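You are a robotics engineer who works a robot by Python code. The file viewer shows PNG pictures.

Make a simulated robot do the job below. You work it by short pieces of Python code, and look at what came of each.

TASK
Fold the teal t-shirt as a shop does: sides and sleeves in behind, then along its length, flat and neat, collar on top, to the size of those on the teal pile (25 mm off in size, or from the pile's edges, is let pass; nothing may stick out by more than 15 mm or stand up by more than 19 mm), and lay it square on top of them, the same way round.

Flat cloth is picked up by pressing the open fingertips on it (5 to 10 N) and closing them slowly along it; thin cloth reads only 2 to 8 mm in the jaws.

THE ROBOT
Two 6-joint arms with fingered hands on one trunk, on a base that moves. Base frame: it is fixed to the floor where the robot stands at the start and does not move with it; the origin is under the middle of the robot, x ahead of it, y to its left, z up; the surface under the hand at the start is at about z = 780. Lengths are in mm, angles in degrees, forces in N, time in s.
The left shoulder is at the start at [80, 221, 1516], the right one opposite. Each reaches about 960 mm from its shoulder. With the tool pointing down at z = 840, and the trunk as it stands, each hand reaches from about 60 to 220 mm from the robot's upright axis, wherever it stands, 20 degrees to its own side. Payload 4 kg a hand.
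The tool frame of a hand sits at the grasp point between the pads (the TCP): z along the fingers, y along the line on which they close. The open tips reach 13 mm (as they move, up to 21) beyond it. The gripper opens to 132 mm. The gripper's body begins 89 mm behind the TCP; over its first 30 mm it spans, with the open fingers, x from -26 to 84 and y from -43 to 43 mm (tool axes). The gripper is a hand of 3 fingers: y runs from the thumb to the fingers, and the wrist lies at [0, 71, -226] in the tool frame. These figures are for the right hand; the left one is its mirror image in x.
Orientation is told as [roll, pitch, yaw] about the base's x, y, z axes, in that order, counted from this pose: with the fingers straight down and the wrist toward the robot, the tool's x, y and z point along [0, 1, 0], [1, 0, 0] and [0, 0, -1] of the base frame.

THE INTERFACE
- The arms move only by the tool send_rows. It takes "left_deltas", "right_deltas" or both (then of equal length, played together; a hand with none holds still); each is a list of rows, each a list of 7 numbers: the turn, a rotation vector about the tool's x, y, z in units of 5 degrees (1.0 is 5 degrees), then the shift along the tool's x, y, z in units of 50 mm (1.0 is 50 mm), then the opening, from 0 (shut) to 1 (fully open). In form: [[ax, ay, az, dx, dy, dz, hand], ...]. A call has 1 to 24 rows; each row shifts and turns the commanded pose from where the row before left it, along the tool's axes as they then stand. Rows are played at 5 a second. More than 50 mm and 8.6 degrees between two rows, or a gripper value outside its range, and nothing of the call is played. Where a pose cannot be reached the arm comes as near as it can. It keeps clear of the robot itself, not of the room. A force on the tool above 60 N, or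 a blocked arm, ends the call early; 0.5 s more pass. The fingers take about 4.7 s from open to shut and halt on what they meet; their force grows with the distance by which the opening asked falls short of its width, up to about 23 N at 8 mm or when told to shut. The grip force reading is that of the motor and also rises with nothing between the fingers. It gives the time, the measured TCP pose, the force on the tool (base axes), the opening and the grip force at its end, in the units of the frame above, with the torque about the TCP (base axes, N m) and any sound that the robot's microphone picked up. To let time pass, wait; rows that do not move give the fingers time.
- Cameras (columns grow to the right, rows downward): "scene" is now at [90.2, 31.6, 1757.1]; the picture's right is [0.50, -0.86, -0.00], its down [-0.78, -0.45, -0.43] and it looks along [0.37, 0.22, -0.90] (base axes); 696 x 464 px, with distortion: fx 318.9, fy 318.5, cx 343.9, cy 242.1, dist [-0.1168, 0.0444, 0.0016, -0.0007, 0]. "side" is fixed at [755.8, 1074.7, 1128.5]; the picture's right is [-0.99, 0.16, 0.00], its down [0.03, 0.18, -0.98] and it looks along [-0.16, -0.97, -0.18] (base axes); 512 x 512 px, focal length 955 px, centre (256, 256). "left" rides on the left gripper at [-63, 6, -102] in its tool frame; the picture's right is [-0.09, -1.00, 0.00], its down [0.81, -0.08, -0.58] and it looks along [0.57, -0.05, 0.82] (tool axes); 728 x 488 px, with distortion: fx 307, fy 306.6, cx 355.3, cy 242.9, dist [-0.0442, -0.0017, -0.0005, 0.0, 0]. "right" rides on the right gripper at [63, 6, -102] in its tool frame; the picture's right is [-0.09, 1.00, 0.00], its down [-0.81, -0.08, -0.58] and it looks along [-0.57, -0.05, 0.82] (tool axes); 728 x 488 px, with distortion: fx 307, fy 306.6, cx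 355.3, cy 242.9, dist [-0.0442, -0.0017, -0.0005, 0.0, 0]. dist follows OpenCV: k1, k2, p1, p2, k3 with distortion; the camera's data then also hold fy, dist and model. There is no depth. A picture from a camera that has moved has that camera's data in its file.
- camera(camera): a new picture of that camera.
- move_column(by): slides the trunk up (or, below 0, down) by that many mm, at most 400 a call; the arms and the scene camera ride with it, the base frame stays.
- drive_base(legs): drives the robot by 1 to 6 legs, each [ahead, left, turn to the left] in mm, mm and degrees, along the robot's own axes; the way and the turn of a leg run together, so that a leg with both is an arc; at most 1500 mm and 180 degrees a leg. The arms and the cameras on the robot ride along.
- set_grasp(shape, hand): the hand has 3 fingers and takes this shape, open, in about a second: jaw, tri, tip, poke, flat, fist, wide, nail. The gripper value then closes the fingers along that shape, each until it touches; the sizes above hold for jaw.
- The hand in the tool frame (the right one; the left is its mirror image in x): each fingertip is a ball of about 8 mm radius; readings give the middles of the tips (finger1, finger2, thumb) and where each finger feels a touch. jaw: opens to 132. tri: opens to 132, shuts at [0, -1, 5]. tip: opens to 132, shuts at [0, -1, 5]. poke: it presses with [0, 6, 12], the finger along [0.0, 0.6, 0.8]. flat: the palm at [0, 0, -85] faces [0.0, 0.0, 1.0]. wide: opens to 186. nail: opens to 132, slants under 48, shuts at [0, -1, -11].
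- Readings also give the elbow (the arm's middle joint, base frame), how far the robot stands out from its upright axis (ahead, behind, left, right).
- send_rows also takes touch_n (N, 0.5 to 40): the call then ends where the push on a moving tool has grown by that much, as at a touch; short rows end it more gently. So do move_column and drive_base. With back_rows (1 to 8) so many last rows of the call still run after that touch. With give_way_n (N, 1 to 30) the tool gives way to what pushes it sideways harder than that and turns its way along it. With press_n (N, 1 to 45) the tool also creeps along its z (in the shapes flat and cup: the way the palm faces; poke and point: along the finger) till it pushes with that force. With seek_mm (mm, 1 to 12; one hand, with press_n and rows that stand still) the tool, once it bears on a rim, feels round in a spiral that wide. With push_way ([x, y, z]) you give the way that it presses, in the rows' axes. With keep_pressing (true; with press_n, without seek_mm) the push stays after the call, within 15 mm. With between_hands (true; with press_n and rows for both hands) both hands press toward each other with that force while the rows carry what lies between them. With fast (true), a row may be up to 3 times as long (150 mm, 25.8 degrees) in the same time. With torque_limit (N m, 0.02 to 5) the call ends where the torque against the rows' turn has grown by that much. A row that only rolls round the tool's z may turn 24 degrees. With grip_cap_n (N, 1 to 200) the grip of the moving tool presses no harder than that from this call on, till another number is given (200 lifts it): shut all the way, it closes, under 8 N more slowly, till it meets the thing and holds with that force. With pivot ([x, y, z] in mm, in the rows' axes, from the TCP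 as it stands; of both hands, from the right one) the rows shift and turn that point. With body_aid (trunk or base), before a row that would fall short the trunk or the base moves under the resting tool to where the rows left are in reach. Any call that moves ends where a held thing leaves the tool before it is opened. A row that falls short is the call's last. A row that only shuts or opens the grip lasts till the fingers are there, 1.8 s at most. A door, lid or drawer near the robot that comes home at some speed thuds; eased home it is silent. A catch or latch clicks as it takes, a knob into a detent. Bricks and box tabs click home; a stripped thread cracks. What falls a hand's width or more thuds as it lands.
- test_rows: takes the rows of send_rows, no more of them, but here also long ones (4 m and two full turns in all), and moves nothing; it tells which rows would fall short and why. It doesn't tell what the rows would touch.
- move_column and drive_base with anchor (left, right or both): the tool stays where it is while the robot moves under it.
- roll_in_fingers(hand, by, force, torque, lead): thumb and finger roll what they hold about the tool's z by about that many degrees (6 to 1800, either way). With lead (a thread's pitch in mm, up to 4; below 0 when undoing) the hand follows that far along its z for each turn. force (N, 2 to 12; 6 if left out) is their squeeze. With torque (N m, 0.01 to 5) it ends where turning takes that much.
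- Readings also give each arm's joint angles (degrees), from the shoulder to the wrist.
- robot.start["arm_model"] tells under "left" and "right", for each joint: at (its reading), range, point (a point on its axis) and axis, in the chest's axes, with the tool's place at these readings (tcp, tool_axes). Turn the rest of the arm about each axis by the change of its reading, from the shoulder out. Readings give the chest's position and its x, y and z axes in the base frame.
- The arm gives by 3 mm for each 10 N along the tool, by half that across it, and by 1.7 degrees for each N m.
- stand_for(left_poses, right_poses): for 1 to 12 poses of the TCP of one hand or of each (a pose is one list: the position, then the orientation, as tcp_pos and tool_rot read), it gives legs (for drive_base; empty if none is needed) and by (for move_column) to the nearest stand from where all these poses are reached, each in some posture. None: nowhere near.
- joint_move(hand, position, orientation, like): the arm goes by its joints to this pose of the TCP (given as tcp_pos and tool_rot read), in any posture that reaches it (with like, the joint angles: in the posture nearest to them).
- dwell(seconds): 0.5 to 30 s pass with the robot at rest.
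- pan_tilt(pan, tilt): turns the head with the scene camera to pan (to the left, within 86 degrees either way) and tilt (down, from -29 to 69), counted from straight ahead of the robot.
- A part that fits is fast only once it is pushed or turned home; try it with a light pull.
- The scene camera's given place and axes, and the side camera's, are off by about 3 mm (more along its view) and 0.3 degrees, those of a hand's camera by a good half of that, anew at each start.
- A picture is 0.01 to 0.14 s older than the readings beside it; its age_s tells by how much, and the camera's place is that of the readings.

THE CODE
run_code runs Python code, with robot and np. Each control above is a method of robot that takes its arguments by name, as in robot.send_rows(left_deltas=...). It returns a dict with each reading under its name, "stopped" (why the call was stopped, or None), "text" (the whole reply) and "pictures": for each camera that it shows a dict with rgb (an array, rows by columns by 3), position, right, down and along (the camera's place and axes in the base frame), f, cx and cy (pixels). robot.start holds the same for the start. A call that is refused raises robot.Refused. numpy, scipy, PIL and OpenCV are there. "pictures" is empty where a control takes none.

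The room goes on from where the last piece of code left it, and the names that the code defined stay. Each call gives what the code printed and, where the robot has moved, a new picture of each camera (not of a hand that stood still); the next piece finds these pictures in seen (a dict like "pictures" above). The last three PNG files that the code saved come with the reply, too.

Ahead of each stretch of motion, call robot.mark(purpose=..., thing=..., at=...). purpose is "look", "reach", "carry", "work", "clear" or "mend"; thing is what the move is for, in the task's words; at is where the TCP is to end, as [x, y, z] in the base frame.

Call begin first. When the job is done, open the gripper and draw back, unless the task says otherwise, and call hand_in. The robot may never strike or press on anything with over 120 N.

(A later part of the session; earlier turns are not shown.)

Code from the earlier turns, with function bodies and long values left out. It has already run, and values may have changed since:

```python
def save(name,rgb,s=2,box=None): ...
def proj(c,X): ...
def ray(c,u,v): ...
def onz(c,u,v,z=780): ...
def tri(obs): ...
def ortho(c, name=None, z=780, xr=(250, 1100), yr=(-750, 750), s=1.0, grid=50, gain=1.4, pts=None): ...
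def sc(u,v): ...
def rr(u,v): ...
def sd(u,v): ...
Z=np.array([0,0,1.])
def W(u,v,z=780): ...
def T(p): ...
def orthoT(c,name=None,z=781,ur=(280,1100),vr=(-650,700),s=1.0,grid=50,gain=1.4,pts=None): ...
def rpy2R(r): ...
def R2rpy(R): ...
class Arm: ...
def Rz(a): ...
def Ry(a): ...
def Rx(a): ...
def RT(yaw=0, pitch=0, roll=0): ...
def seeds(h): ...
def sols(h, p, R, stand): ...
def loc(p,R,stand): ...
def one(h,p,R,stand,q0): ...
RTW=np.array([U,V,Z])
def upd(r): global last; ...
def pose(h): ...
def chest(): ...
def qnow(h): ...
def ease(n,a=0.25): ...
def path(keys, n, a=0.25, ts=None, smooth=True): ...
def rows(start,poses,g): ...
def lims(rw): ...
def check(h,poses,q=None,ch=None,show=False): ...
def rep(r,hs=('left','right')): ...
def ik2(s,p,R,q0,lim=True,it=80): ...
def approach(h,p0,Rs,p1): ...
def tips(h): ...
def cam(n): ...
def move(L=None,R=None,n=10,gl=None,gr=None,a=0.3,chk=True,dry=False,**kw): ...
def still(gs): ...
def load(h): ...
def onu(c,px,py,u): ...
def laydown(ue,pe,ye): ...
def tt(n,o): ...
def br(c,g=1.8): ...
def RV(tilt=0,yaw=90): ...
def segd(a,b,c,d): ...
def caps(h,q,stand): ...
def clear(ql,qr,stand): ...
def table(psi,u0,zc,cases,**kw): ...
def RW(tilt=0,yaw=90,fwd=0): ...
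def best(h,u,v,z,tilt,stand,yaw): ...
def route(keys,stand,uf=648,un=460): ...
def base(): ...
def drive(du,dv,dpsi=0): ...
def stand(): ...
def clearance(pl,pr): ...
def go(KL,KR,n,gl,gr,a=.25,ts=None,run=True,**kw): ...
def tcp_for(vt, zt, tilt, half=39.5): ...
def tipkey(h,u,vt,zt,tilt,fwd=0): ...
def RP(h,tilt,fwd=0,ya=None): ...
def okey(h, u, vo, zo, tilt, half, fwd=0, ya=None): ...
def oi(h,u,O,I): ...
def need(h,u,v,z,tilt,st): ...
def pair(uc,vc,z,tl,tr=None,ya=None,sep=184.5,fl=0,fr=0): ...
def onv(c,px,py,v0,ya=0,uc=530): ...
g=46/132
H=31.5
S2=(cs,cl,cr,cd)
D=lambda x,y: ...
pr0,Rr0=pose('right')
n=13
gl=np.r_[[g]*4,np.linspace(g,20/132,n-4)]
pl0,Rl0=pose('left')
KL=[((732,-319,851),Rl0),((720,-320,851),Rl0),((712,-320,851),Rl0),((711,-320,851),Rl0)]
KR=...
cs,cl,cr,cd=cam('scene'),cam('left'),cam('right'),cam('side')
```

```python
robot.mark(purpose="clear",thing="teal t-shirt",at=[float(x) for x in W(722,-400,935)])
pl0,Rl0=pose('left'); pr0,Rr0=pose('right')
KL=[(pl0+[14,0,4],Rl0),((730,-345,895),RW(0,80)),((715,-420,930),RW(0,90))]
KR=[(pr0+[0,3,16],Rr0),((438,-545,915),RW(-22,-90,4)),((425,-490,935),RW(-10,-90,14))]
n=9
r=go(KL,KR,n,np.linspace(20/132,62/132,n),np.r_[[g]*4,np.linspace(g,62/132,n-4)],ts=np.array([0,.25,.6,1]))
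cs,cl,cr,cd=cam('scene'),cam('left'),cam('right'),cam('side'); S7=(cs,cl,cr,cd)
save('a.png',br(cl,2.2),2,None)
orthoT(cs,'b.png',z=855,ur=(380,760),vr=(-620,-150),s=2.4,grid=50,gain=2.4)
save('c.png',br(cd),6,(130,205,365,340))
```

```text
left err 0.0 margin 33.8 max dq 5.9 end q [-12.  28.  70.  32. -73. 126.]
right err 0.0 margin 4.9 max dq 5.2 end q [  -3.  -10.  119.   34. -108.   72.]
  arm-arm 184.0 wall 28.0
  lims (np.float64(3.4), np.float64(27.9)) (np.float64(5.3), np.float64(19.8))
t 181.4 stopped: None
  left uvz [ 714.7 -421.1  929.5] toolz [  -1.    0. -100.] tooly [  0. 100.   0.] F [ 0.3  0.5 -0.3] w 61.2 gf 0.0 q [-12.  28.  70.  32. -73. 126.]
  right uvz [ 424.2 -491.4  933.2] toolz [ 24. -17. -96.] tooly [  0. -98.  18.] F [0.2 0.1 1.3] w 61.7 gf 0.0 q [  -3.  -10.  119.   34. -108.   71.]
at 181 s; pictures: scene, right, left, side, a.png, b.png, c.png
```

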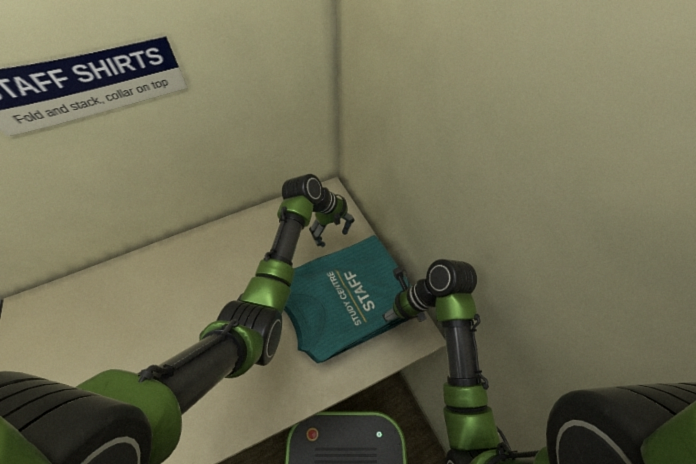

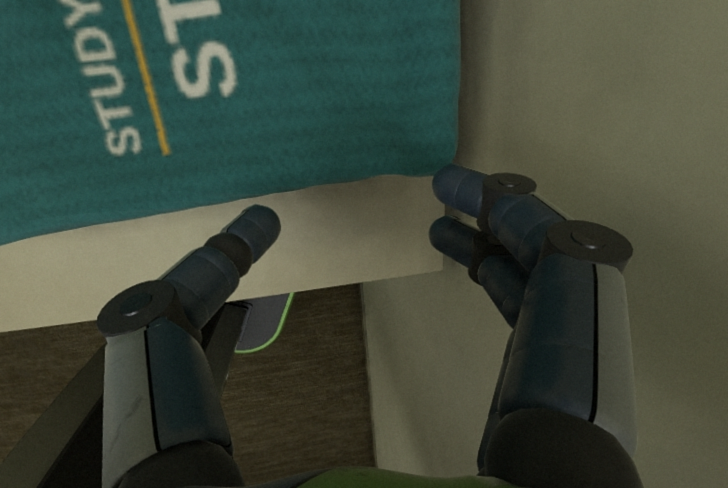

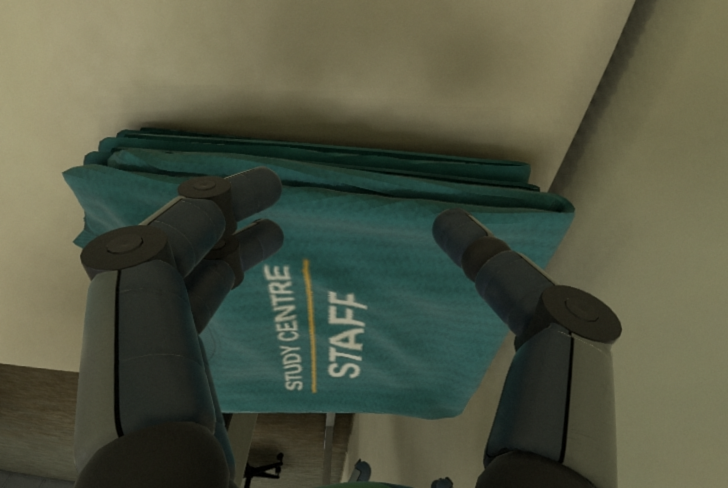

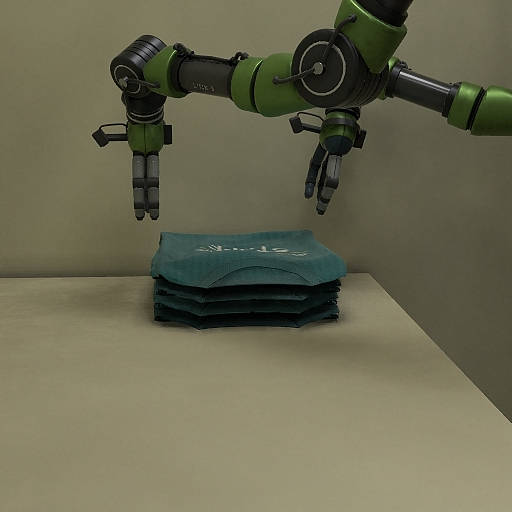

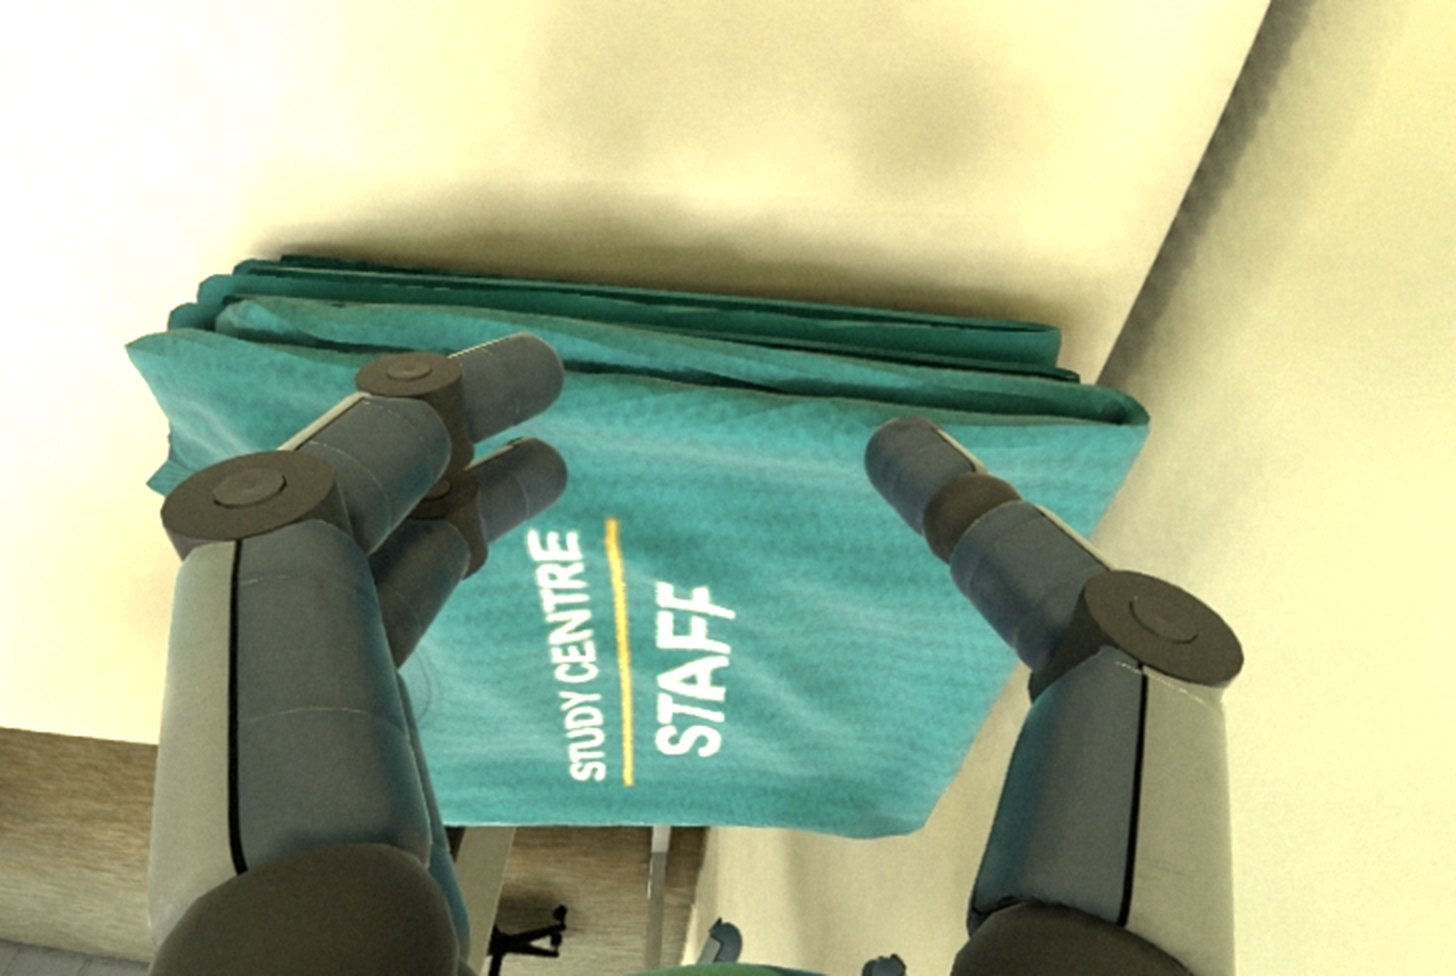

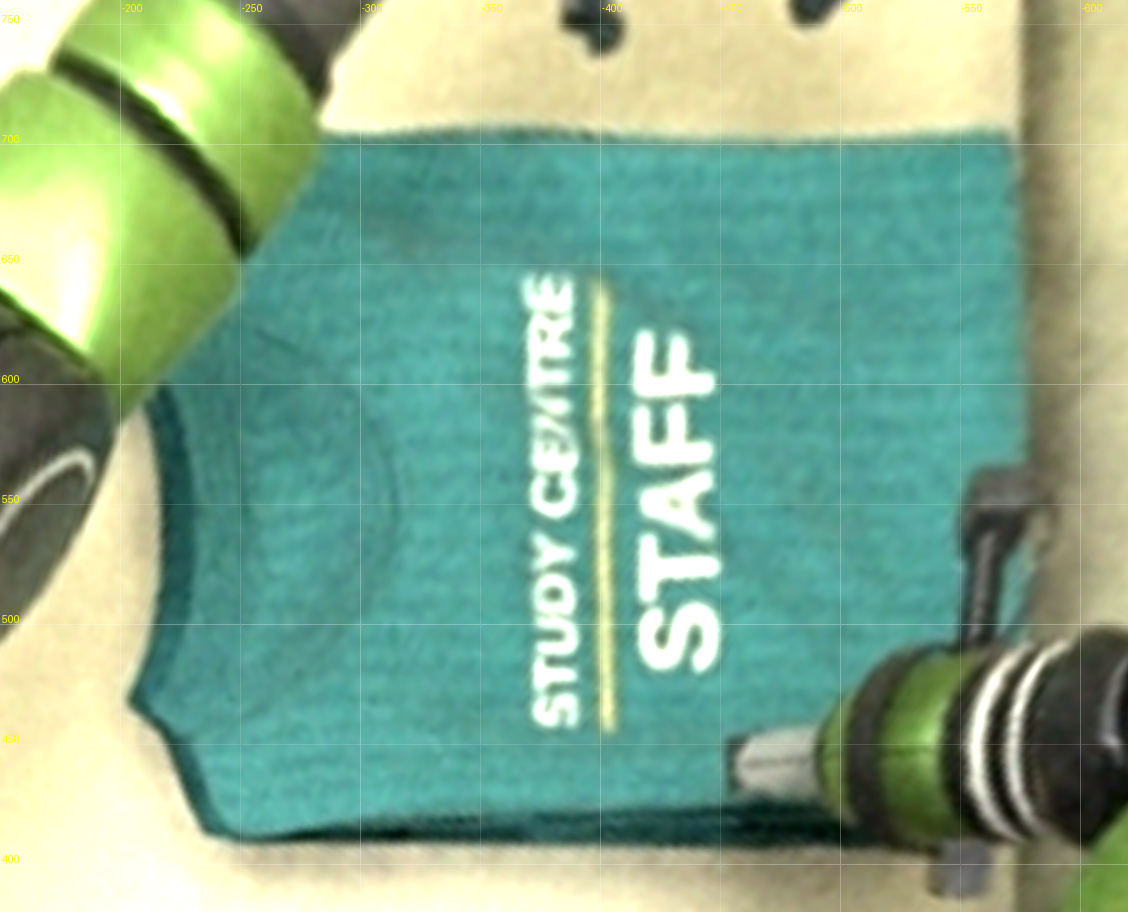

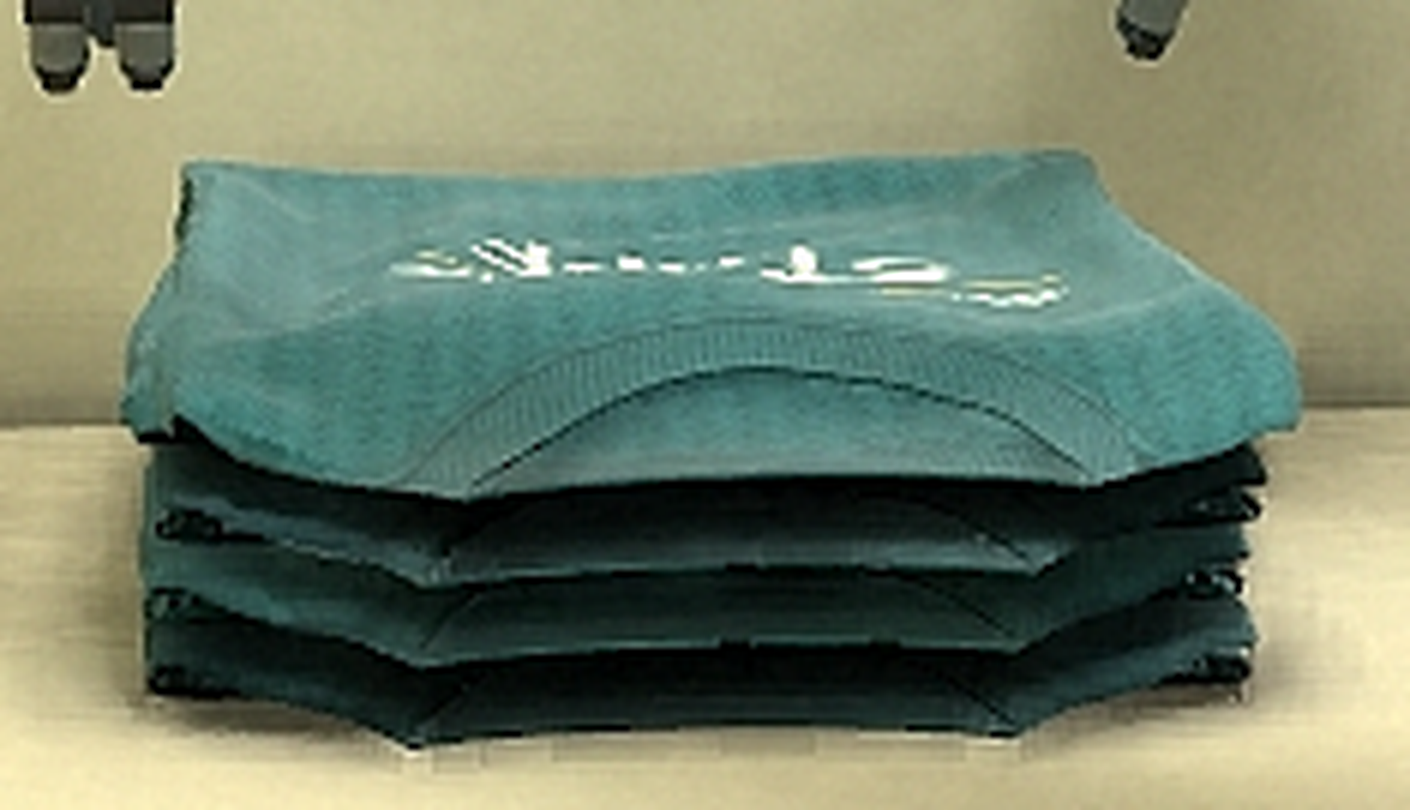

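```python
D6=lambda x,y:(cd,130+x/6,205+y/6)
Lc=lambda x,y:(cl,x/2,y/2)
tt('fold far top corner',[Lc(1147,424),D6(190,161)])
tt('pile top shirt far fold corner',[Lc(1078,378),(S2[1],291,138)])
tt('pile mid shirt far fold corner',[Lc(1058,330),(S2[1],272,101)])
tt('far shoulder',[Lc(126,347),D6(176,415)])
tt('far tip',[Lc(146,485),D6(467,499)])
tt('fold near corner',[Lc(912,832),D6(1085,153),(cr,452,170)])
tt('yellow near',[Lc(628,785),(cr,168,154)])
tt('S top',[Lc(716,737),(cr,234,78)])
tt('hem far corner',[Lc(228,303),D6(135,435)])
# heights along the fold's silhouette
for x,y in((200,161),(400,172),(560,178),(700,170),(850,155),(1000,150),(1070,151)):
    print([np.round(onv(cd,130+x/6,205+y/6,v,0)) for v in(-540,-560)])
orthoT(cl,'a.png',z=855,ur=(380,760),vr=(-620,-150),s=2.4,grid=50,gain=2.4)
orthoT(cr,'b.png',z=858,ur=(380,760),vr=(-620,-150),s=2.4,grid=50,gain=2.4)
save('c.png',br(cl,2.4),8,(470,140,610,250))
```

```text
fold far top corner [ 698.6 -560.4  867. ] [array([ 0. , -0.6]), array([ 0.2, -0.1])]
pile top shirt far fold corner [ 694.6 -558.5  828.5] [array([-0.4,  0.8]), array([ 0.2, -1.4])]
pile mid shirt far fold corner [ 706.2 -554.5  811. ] [array([-0.2,  0.3]), array([ 0.1, -0.6])]
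far shoulder [ 693.3 -238.9  854.9] [array([-0.9, -4.3]), array([ 1.7, -0.7])]
far tip [ 624.7 -205.1  840. ] [array([-0.1, -1.9]), array([ 0.9, -0.6])]
fold near corner [ 429.8 -563.3  865.9] [array([-0.1, -0.3]), array([-0. , -0.1]), array([0.2, 0.1])]
yellow near [ 456.  -400.4  859.5] [array([-0.6,  0.2]), array([ 1.1, -0.4])]
S top [ 492.2 -443.3  851. ] [array([-1.6,  0.3]), array([ 3. , -0.9])]
hem far corner [ 704.8 -269.   843.6] [array([-0.7, -3.3]), array([ 1.3, -0.5])]
[array([ 696., -540.,  870.]), array([ 696., -560.,  867.])]
[array([ 637., -540.,  866.]), array([ 636., -560.,  863.])]
[array([ 589., -540.,  864.]), array([ 589., -560.,  860.])]
[array([ 548., -540.,  866.]), array([ 547., -560.,  862.])]
[array([ 503., -540.,  869.]), array([ 501., -560.,  866.])]
[array([ 458., -540.,  870.]), array([ 456., -560.,  867.])]
[array([ 437., -540.,  870.]), array([ 435., -560.,  867.])]
at 181 s; pictures: a.png, b.png, c.png
```

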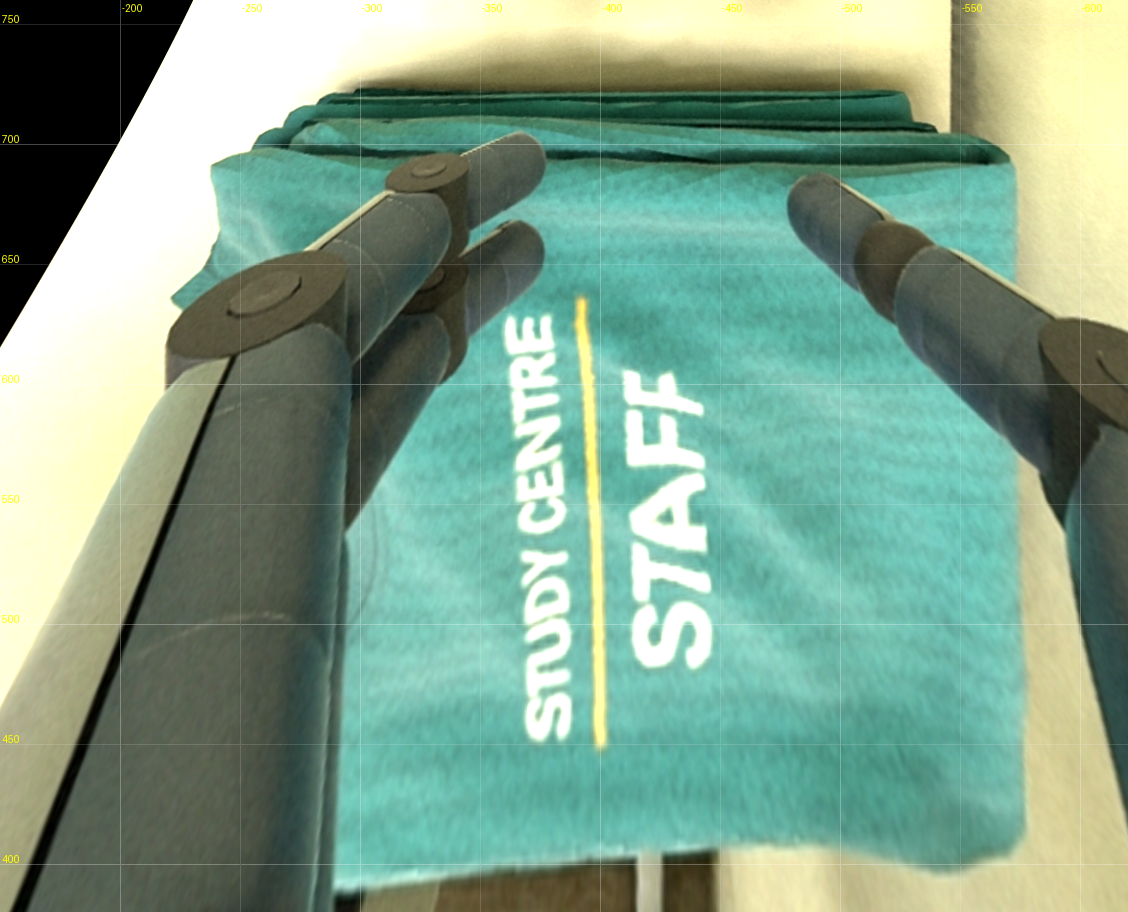

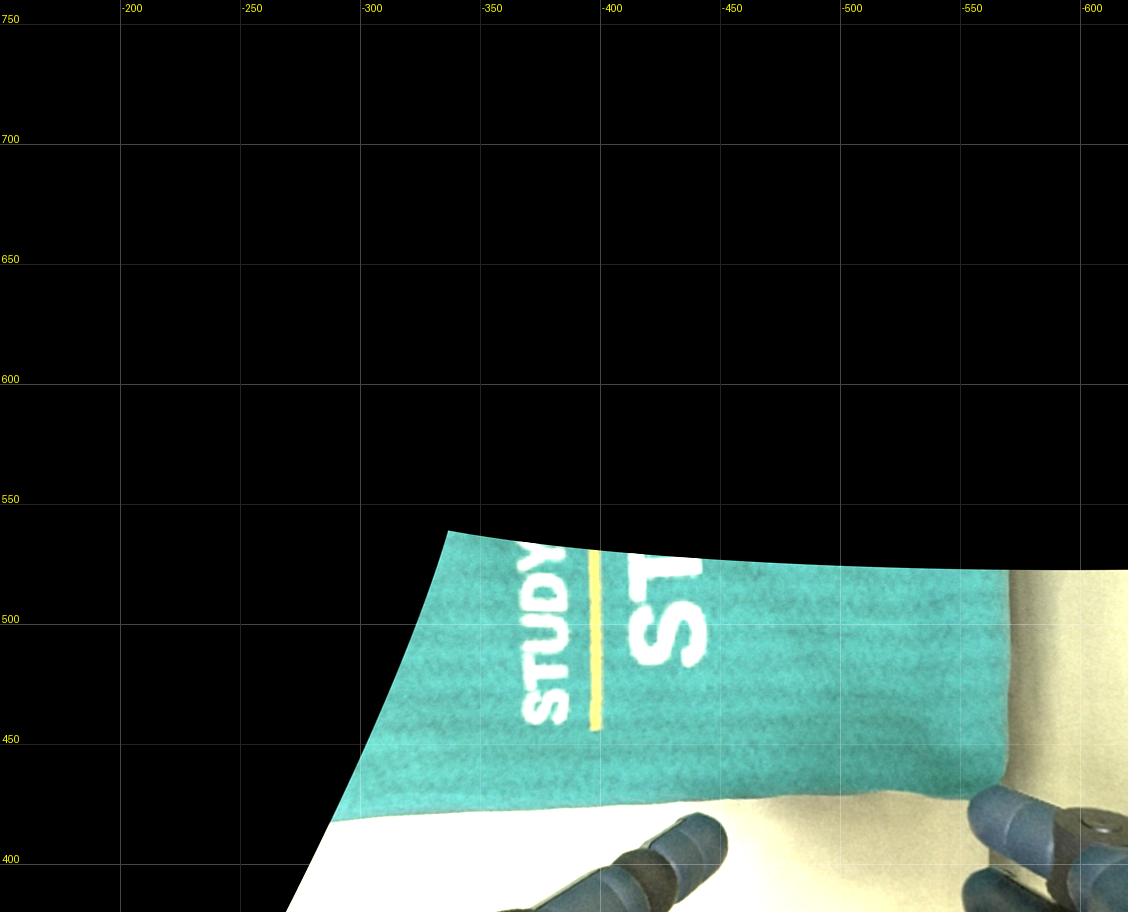

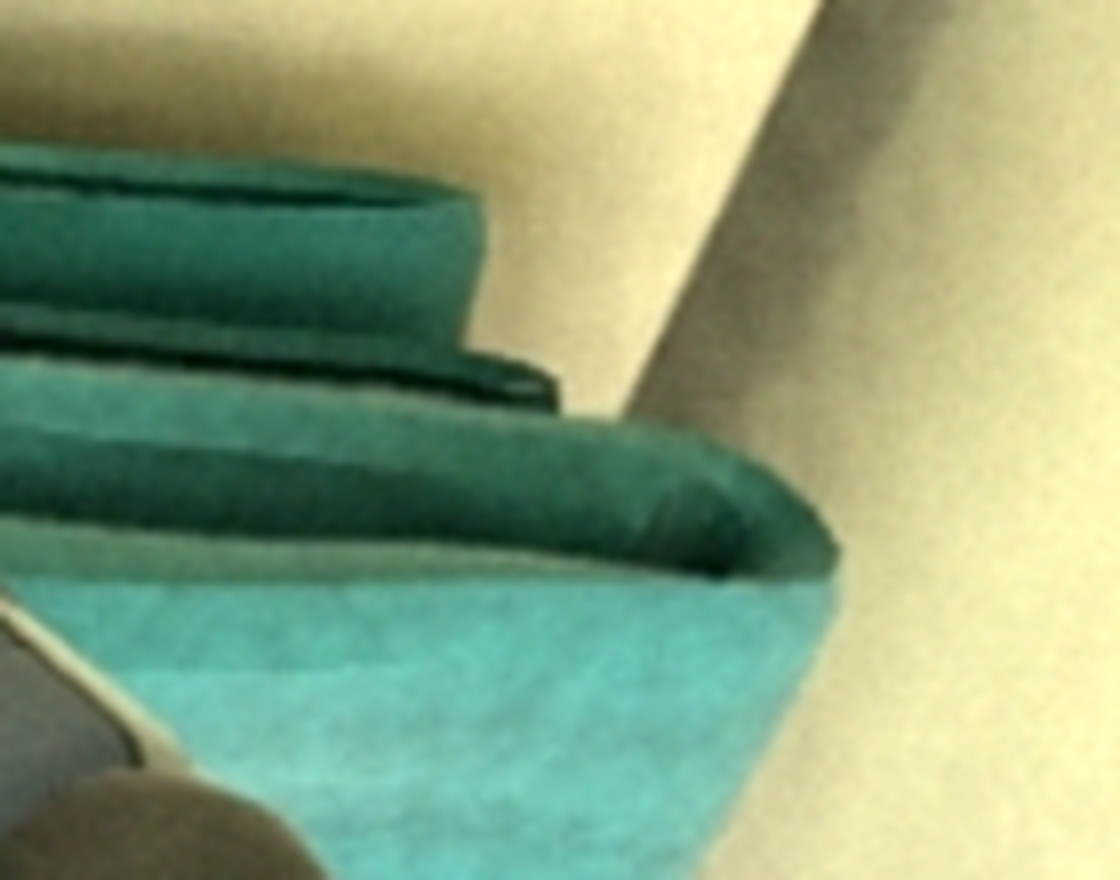

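```python
def onu(c,px,py,u0):
    d=T(ray(c,px,py)); p0=T(np.array(c['position'],float)); return p0+d*(u0-p0[0])/d[0]
for x,y in((1110,195),(1160,240),(1200,268),(1240,298),(1275,328),(1295,380)):
    print('near edge',[np.round(onu(cd,130+x/6,205+y/6,u)) for u in(424,430,436)])
tt('collar front outer',[Lc(431,690),D6(760,318)])
print('collar front',[np.round(onv(cd,130+760/6,205+318/6,v,0)) for v in(-305,-315)])
print('chest crest',[np.round(onv(cd,130+740/6,205+280/6,v,0)) for v in(-340,-360,-380)])
# dense plane sweep between the left hand camera and the scene / right cameras on the print
import cv2
def samp(c,P):
    out=np.array([proj(c,W(*p)) for p in P.reshape(-1,3)],np.float32)[:,:2].reshape(*P.shape[:2],2)
    return cv2.remap(c['rgb'].astype(np.float32)[...,0],out[...,0],out[...,1],cv2.INTER_LINEAR)
for uc in(480,515,550,585,620):
    s=''
    for vc in(-380,-430):
        U,V=np.meshgrid(np.arange(uc-20,uc+21,2.),np.arange(vc-26,vc+27,2.)); bestc=[]
        for z in range(840,880,2):
            P=np.dstack([U,V,np.full_like(U,z)]); a=cv2.GaussianBlur(samp(cl,P),(0,0),1.0); b=samp(cs,P)
            bestc.append((np.corrcoef(a.ravel(),b.ravel())[0,1],z))
        s+='  v%d z%d (%.2f)'%(vc,max(bestc)[1],max(bestc)[0])
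    print(uc,s)
```

```text
near edge [array([ 424., -549.,  855.]), array([ 430., -506.,  862.]), array([ 436., -463.,  869.])]
near edge [array([ 424., -446.,  859.]), array([ 430., -405.,  866.]), array([ 436., -365.,  873.])]
near edge [array([ 424., -372.,  864.]), array([ 430., -333.,  870.]), array([ 436., -294.,  877.])]
near edge [array([ 424., -304.,  867.]), array([ 430., -267.,  874.]), array([ 436., -230.,  881.])]
near edge [array([ 424., -249.,  870.]), array([ 430., -214.,  876.]), array([ 436., -178.,  883.])]
near edge [array([ 424., -219.,  862.]), array([ 430., -184.,  869.]), array([ 436., -150.,  876.])]
collar front outer [ 545.1 -314.8  865. ] [array([ 0.3, -4.5]), array([ 1.4, -2. ])]
collar front [array([ 548., -305.,  864.]), array([ 547., -315.,  862.])]
chest crest [array([ 551., -340.,  868.]), array([ 549., -360.,  864.]), array([ 548., -380.,  860.])]
Traceback (most recent call last):
  File "code89", line 18, in <module>
    P=np.dstack([U,V,np.full_like(U,z)]); a=cv2.GaussianBlur(samp(cl,P),(0,0),1.0); b=samp(cs,P)
                                                             ~~~~^^^^^^
  File "code89", line 11, in samp
    out=np.array([proj(c,W(*p)) for p in P.reshape(-1,3)],np.float32)[:,:2].reshape(*P.shape[:2],2)
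                         ~^^^^
  File "code4", line 5, in W
    def W(u,v,z=780): return u*U+v*V+z*Z
                             ~~~~~~~^~~~
ValueError: operands could not be broadcast together with shapes (27,21) (3,)
at 181 s; pictures: none, as the robot has not moved
```

```python
U,V=RTW[0].copy(),RTW[1].copy(); print(U.tolist(),V.tolist(),Z,T(W(500,-300,850)))
def hsweep(ca,cb,uc,vc,ru=20,rv=26):
    GU,GV=np.meshgrid(np.arange(uc-ru,uc+ru+1,2.),np.arange(vc-rv,vc+rv+1,2.)); bc=[]
    for zz in range(840,882,2):
        PP=np.dstack([GU,GV,np.full_like(GU,zz)]); a_=cv2.GaussianBlur(samp(ca,PP),(0,0),1.0); b_=samp(cb,PP)
        bc.append((np.corrcoef(a_.ravel(),b_.ravel())[0,1],zz))
    return max(bc)
for uc in(475,515,550,585,620):
    print(uc,''.join('  v%d z%d (%.2f)'%(vc,*hsweep(cl,cs,uc,vc)[::-1]) for vc in(-380,-430)))
# near edge: its line as seen from above by the scene camera and from the left hand camera
for x in(460,560,660,760,860):
    print('near edge from left cam',[np.round(onu(cl,x/2,{460:827,560:826,660:826,760:826,860:838}[x]/2,u)) for u in(424,432,440)])
save('a.png',br(cs,2.0),9,(285,290,420,370))
save('b.png',br(cd,2.0),12,(280,220,360,300))
```

```text
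[0.9961182610449516, -0.08802505332450349, 0.0] [0.08802505332450349, 0.9961182610449516, 0.0] [0. 0. 1.] [ 500. -300.  850.]
475   v-380 z856 (0.71)  v-430 z854 (0.76)
515   v-380 z862 (0.83)  v-430 z856 (0.60)
550   v-380 z866 (0.66)  v-430 z874 (0.63)
585   v-380 z866 (0.85)  v-430 z874 (0.67)
620   v-380 z868 (0.86)  v-430 z866 (0.82)
near edge from left cam [array([ 424., -310.,  872.]), array([ 432., -313.,  875.]), array([ 440., -315.,  879.])]
near edge from left cam [array([ 424., -364.,  868.]), array([ 432., -366.,  872.]), array([ 440., -367.,  875.])]
near edge from left cam [array([ 424., -420.,  865.]), array([ 432., -420.,  869.]), array([ 440., -420.,  873.])]
near edge from left cam [array([ 424., -477.,  863.]), array([ 432., -475.,  867.]), array([ 440., -474.,  870.])]
near edge from left cam [array([ 424., -534.,  868.]), array([ 432., -531.,  871.]), array([ 440., -529.,  875.])]
at 181 s; pictures: a.png, b.png
```

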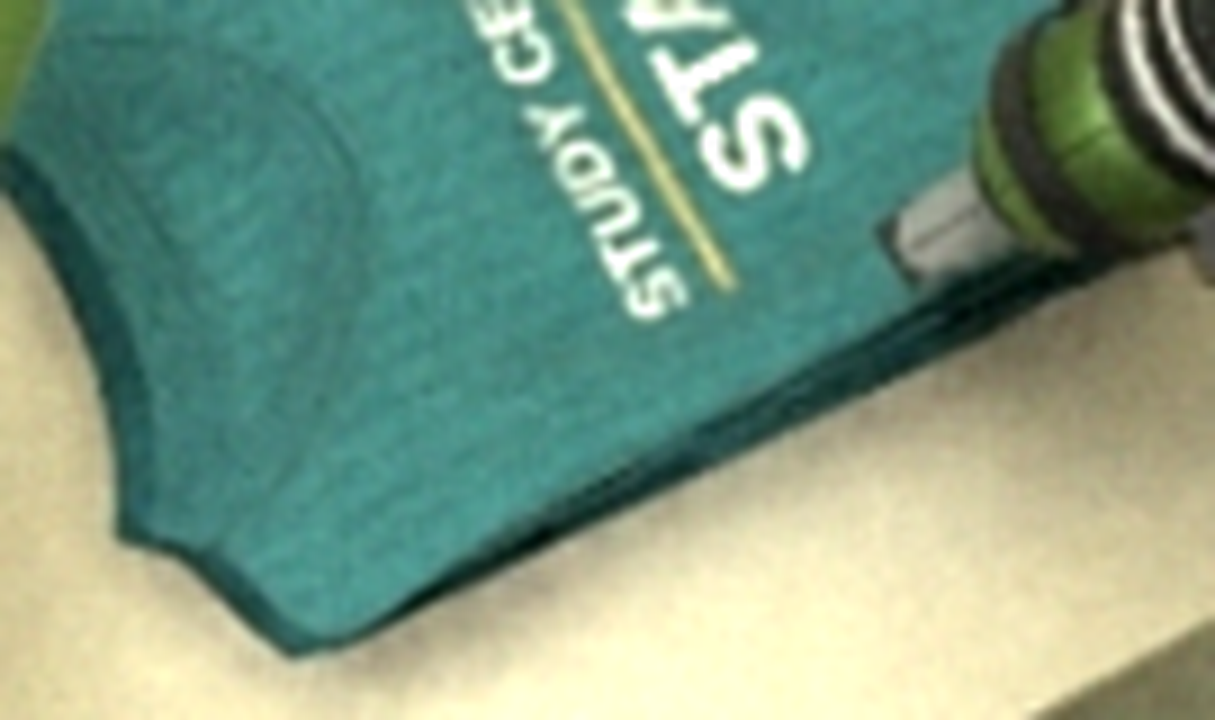

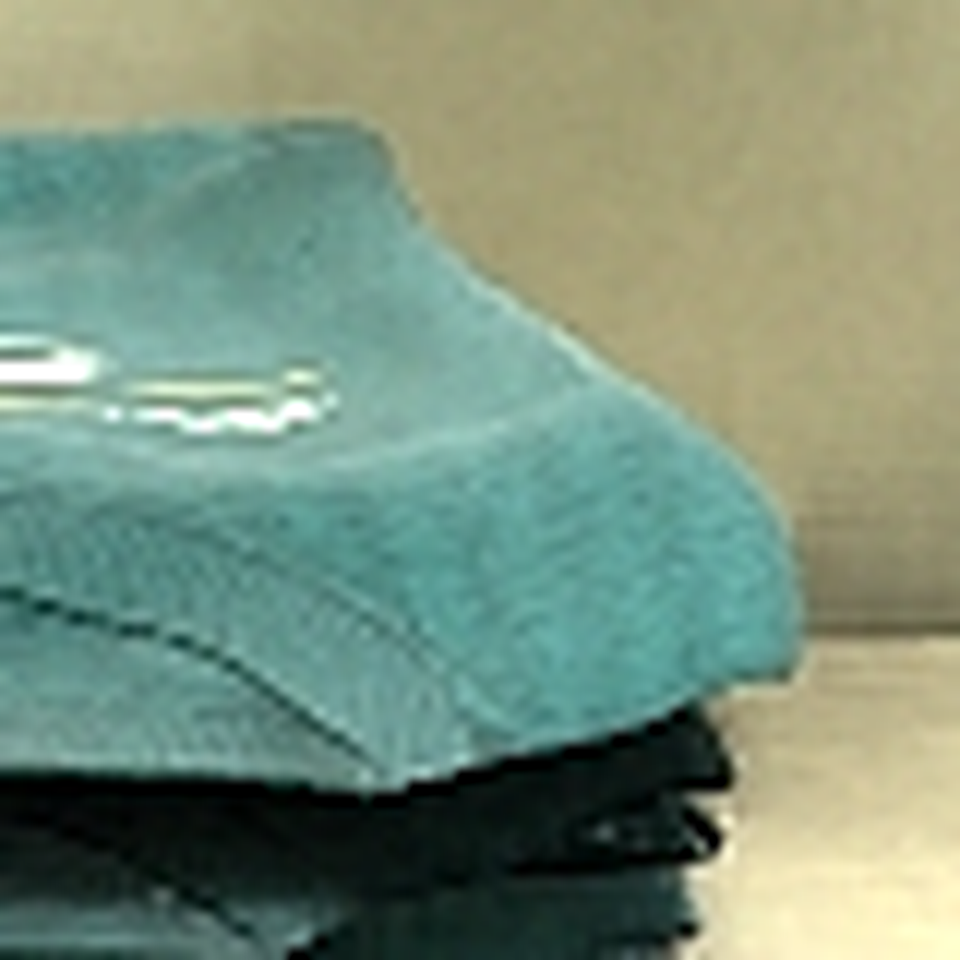

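```python
robot.mark(purpose="work",thing="teal t-shirt",at=[float(x) for x in W(440,-300,863)])
g2=40/132; Rp=RW(0,-78)
r=move(R=[((438,-410,902),RW(-2,-80,3)),((440,-385,884),Rp),((440,-385,863),Rp)],n=10,gr=np.r_[np.linspace(62/132,g2,5),[g2]*5],a=.3)
if r['stopped'] is None:
    s0=pose('right'); b0=np.array([440,-385,863.])
    ps=[(b0,Rp),(b0+[0,0,8],Rp),(b0+[0,3,22],Rp),(b0+[0,24,29],Rp),(b0+[0,58,29],Rp),(b0+[0,81,24],Rp),(b0+[0,85,13],Rp),(b0+[0,85,4],Rp),(b0+[0,85,-1],Rp),(b0+[0,85,-1],Rp)]
    r=rep(robot.send_rows(right_deltas=rows((b0,Rp),ps,g2)),('right',))
save('b.png',br(cam('side'),2.0),12,(280,220,360,300))
```

```text
right err 0.0 margin 2.7 max dq 3.1 end q [ -18.   -2.   99.   39. -109.   79.]
  lims (np.float64(3.2), np.float64(20.8))
t 183.9 stopped: None
  left uvz [ 715.1 -420.3  929.6] toolz [  -1.    0. -100.] tooly [  0. 100.   0.] F [ 0.3  0.  -0.3] w 61.2 gf 0.0 q [-12.  28.  70.  32. -73. 126.]
  right uvz [ 440.2 -384.6  863.4] toolz [   0.   -0. -100.] tooly [ 21. -98.   0.] F [-0.5  0.2  2.7] w 39.4 gf 0.0 q [ -18.   -2.   99.   39. -108.   78.]
t 186.1 stopped: None
  right uvz [ 440.3 -299.5  862.8] toolz [   0.   -0. -100.] tooly [ 21. -98.   0.] F [-0.   0.2  3.2] w 39.8 gf 0.1 q [ -31.   -2.   99.   40. -100.   89.]
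at 186 s; pictures: scene, right, side, b.png
```

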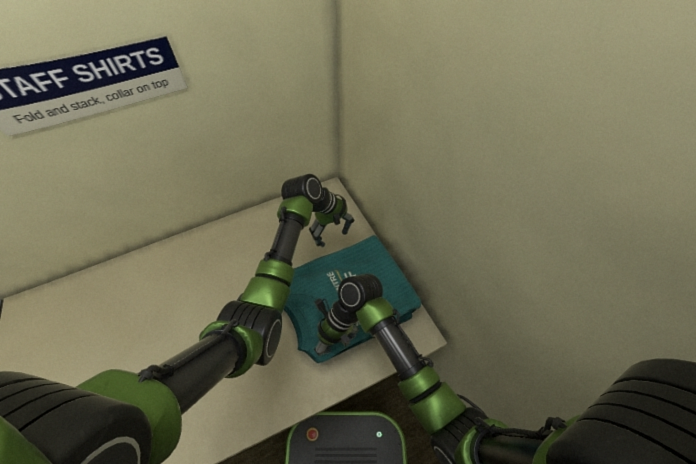

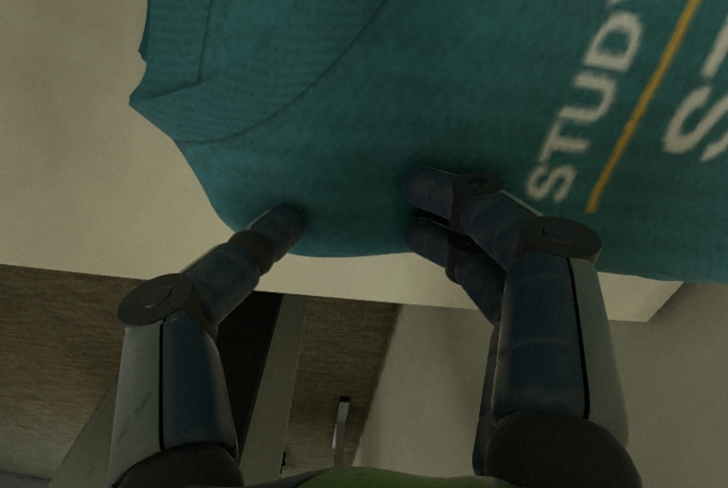

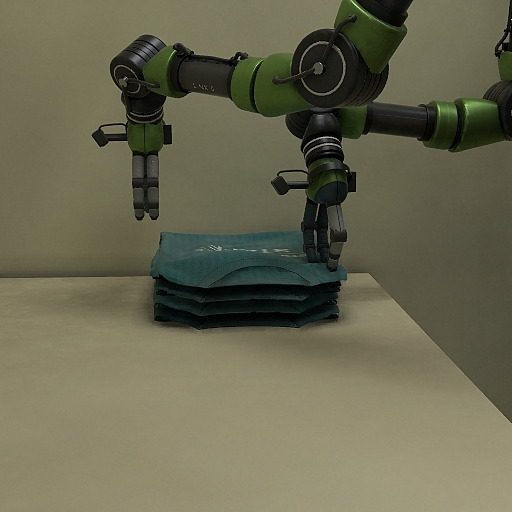

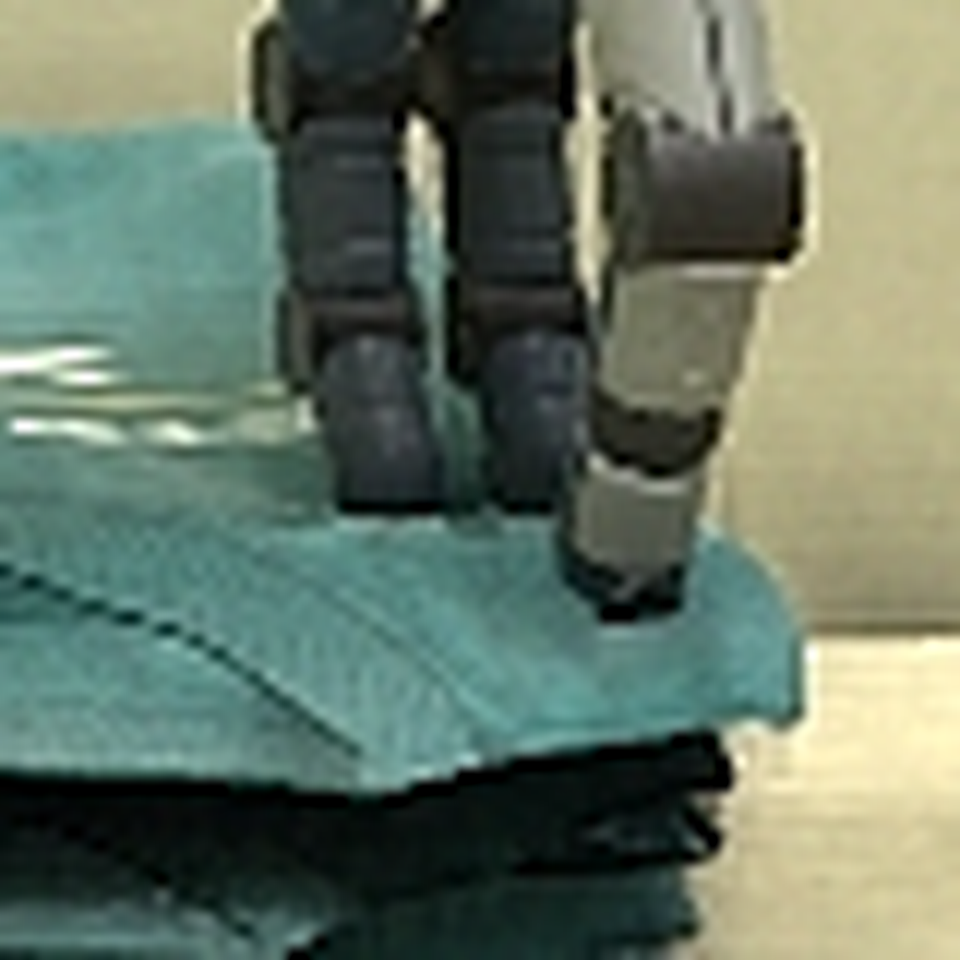

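```python
pl0,Rl0=pose('left'); pr0,Rr0=pose('right')
KL=[((700,-360,960),RW(0,85)),((640,-180,990),RW(0,65,5)),((570,-20,1000),RW(0,40,10))]
KR=[(pr0+[0,0,30],Rr0),((400,-325,935),RW(0,-70,12)),((335,-380,965),RW(0,-55,26))]
n=14; gL=np.minimum(1,62/132+np.arange(1,n+1)*5.4/132); gR=np.minimum(1,np.r_[[g2]*3,g2+np.arange(1,n-2)*8.4/132])
go(KL,KR,n,gL,gR,ts=np.array([0,.2,.6,1]),run=False)
```

```text
left err 69.1 margin 0.0 max dq 10.5 end q [  27.  -22.  136.   27. -115.   52.]
right err 0.0 margin 3.4 max dq 7.1 end q [ -15.  -29.  137.   34. -112.   48.]
  arm-arm 72.0 wall 121.0
  lims (np.float64(5.6), np.float64(44.8)) (np.float64(4.5), np.float64(20.1))
NOT RUN: ['left hand would fall short: row 9, 10, 11, 12, 13, 14 (row 9: joint 5 at its end (1 is at the shoulder); short by 20.0 mm and 3.0 degrees; no clear posture reaches the last pose from here; it does with the base -318.0 mm ahead and 318.0 to the left; it does with the tool turned by [17.0, -25.0, 3.0] degrees about the base axes; ']
at 186 s; pictures: scene, side
```

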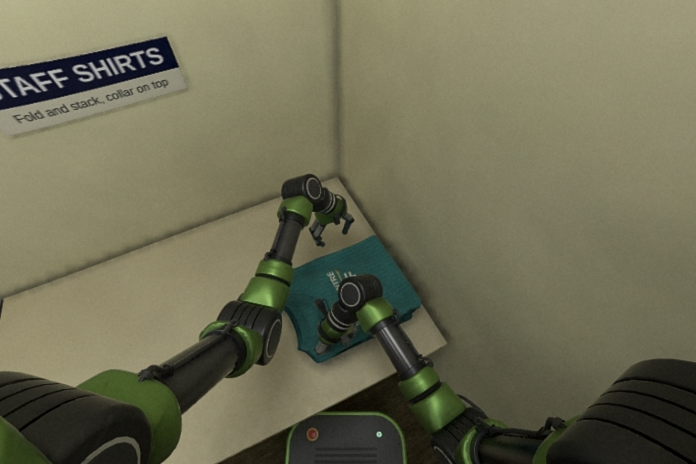

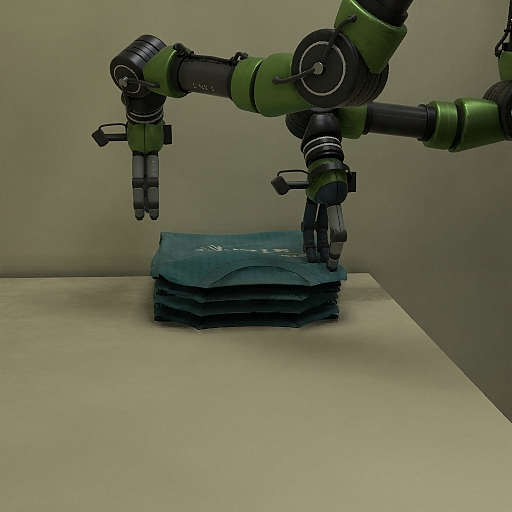

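```python
KL=[((708,-370,955),RW(0,88,4)),((680,-230,980),RW(0,84,16)),((650,-90,990),RW(0,80,28))]
robot.mark(purpose="clear",thing="teal t-shirt",at=[float(x) for x in W(650,-90,990)])
r=go(KL,KR,n,gL,gR,ts=np.array([0,.2,.6,1]))
cs,cl,cr,cd=cam('scene'),cam('left'),cam('right'),cam('side'); S8=(cs,cl,cr,cd)
save('a.png',br(cd,2.0),12,(280,220,360,300))
orthoT(cs,'b.png',z=858,ur=(380,760),vr=(-620,-150),s=2.4,grid=50,gain=2.4)
save('c.png',br(cd),6,(130,205,365,340))
```

```text
left err 0.0 margin 18.2 max dq 6.8 end q [ 23. -14. 129.  38. -92.  83.]
right err 0.0 margin 3.4 max dq 7.1 end q [ -15.  -29.  137.   34. -112.   48.]
  arm-arm 71.0 wall 121.0
  lims (np.float64(2.8), np.float64(33.3)) (np.float64(4.5), np.float64(20.1))
t 190.0 stopped: None
  left uvz [649.5 -89.6 990.8] toolz [ 47.   0. -88.] tooly [15. 98.  8.] F [ 1.1  0.3 -0.8] w 132.0 gf 0.0 q [ 23. -14. 129.  38. -91.  82.]
  right uvz [ 335.  -379.4  964.1] toolz [ 44.   0. -90.] tooly [ 52. -82.  25.] F [-0.   0.5  0.9] w 131.0 gf 0.0 q [ -15.  -29.  137.   34. -111.   47.]
at 190 s; pictures: scene, right, left, side, a.png, b.png, c.png
```

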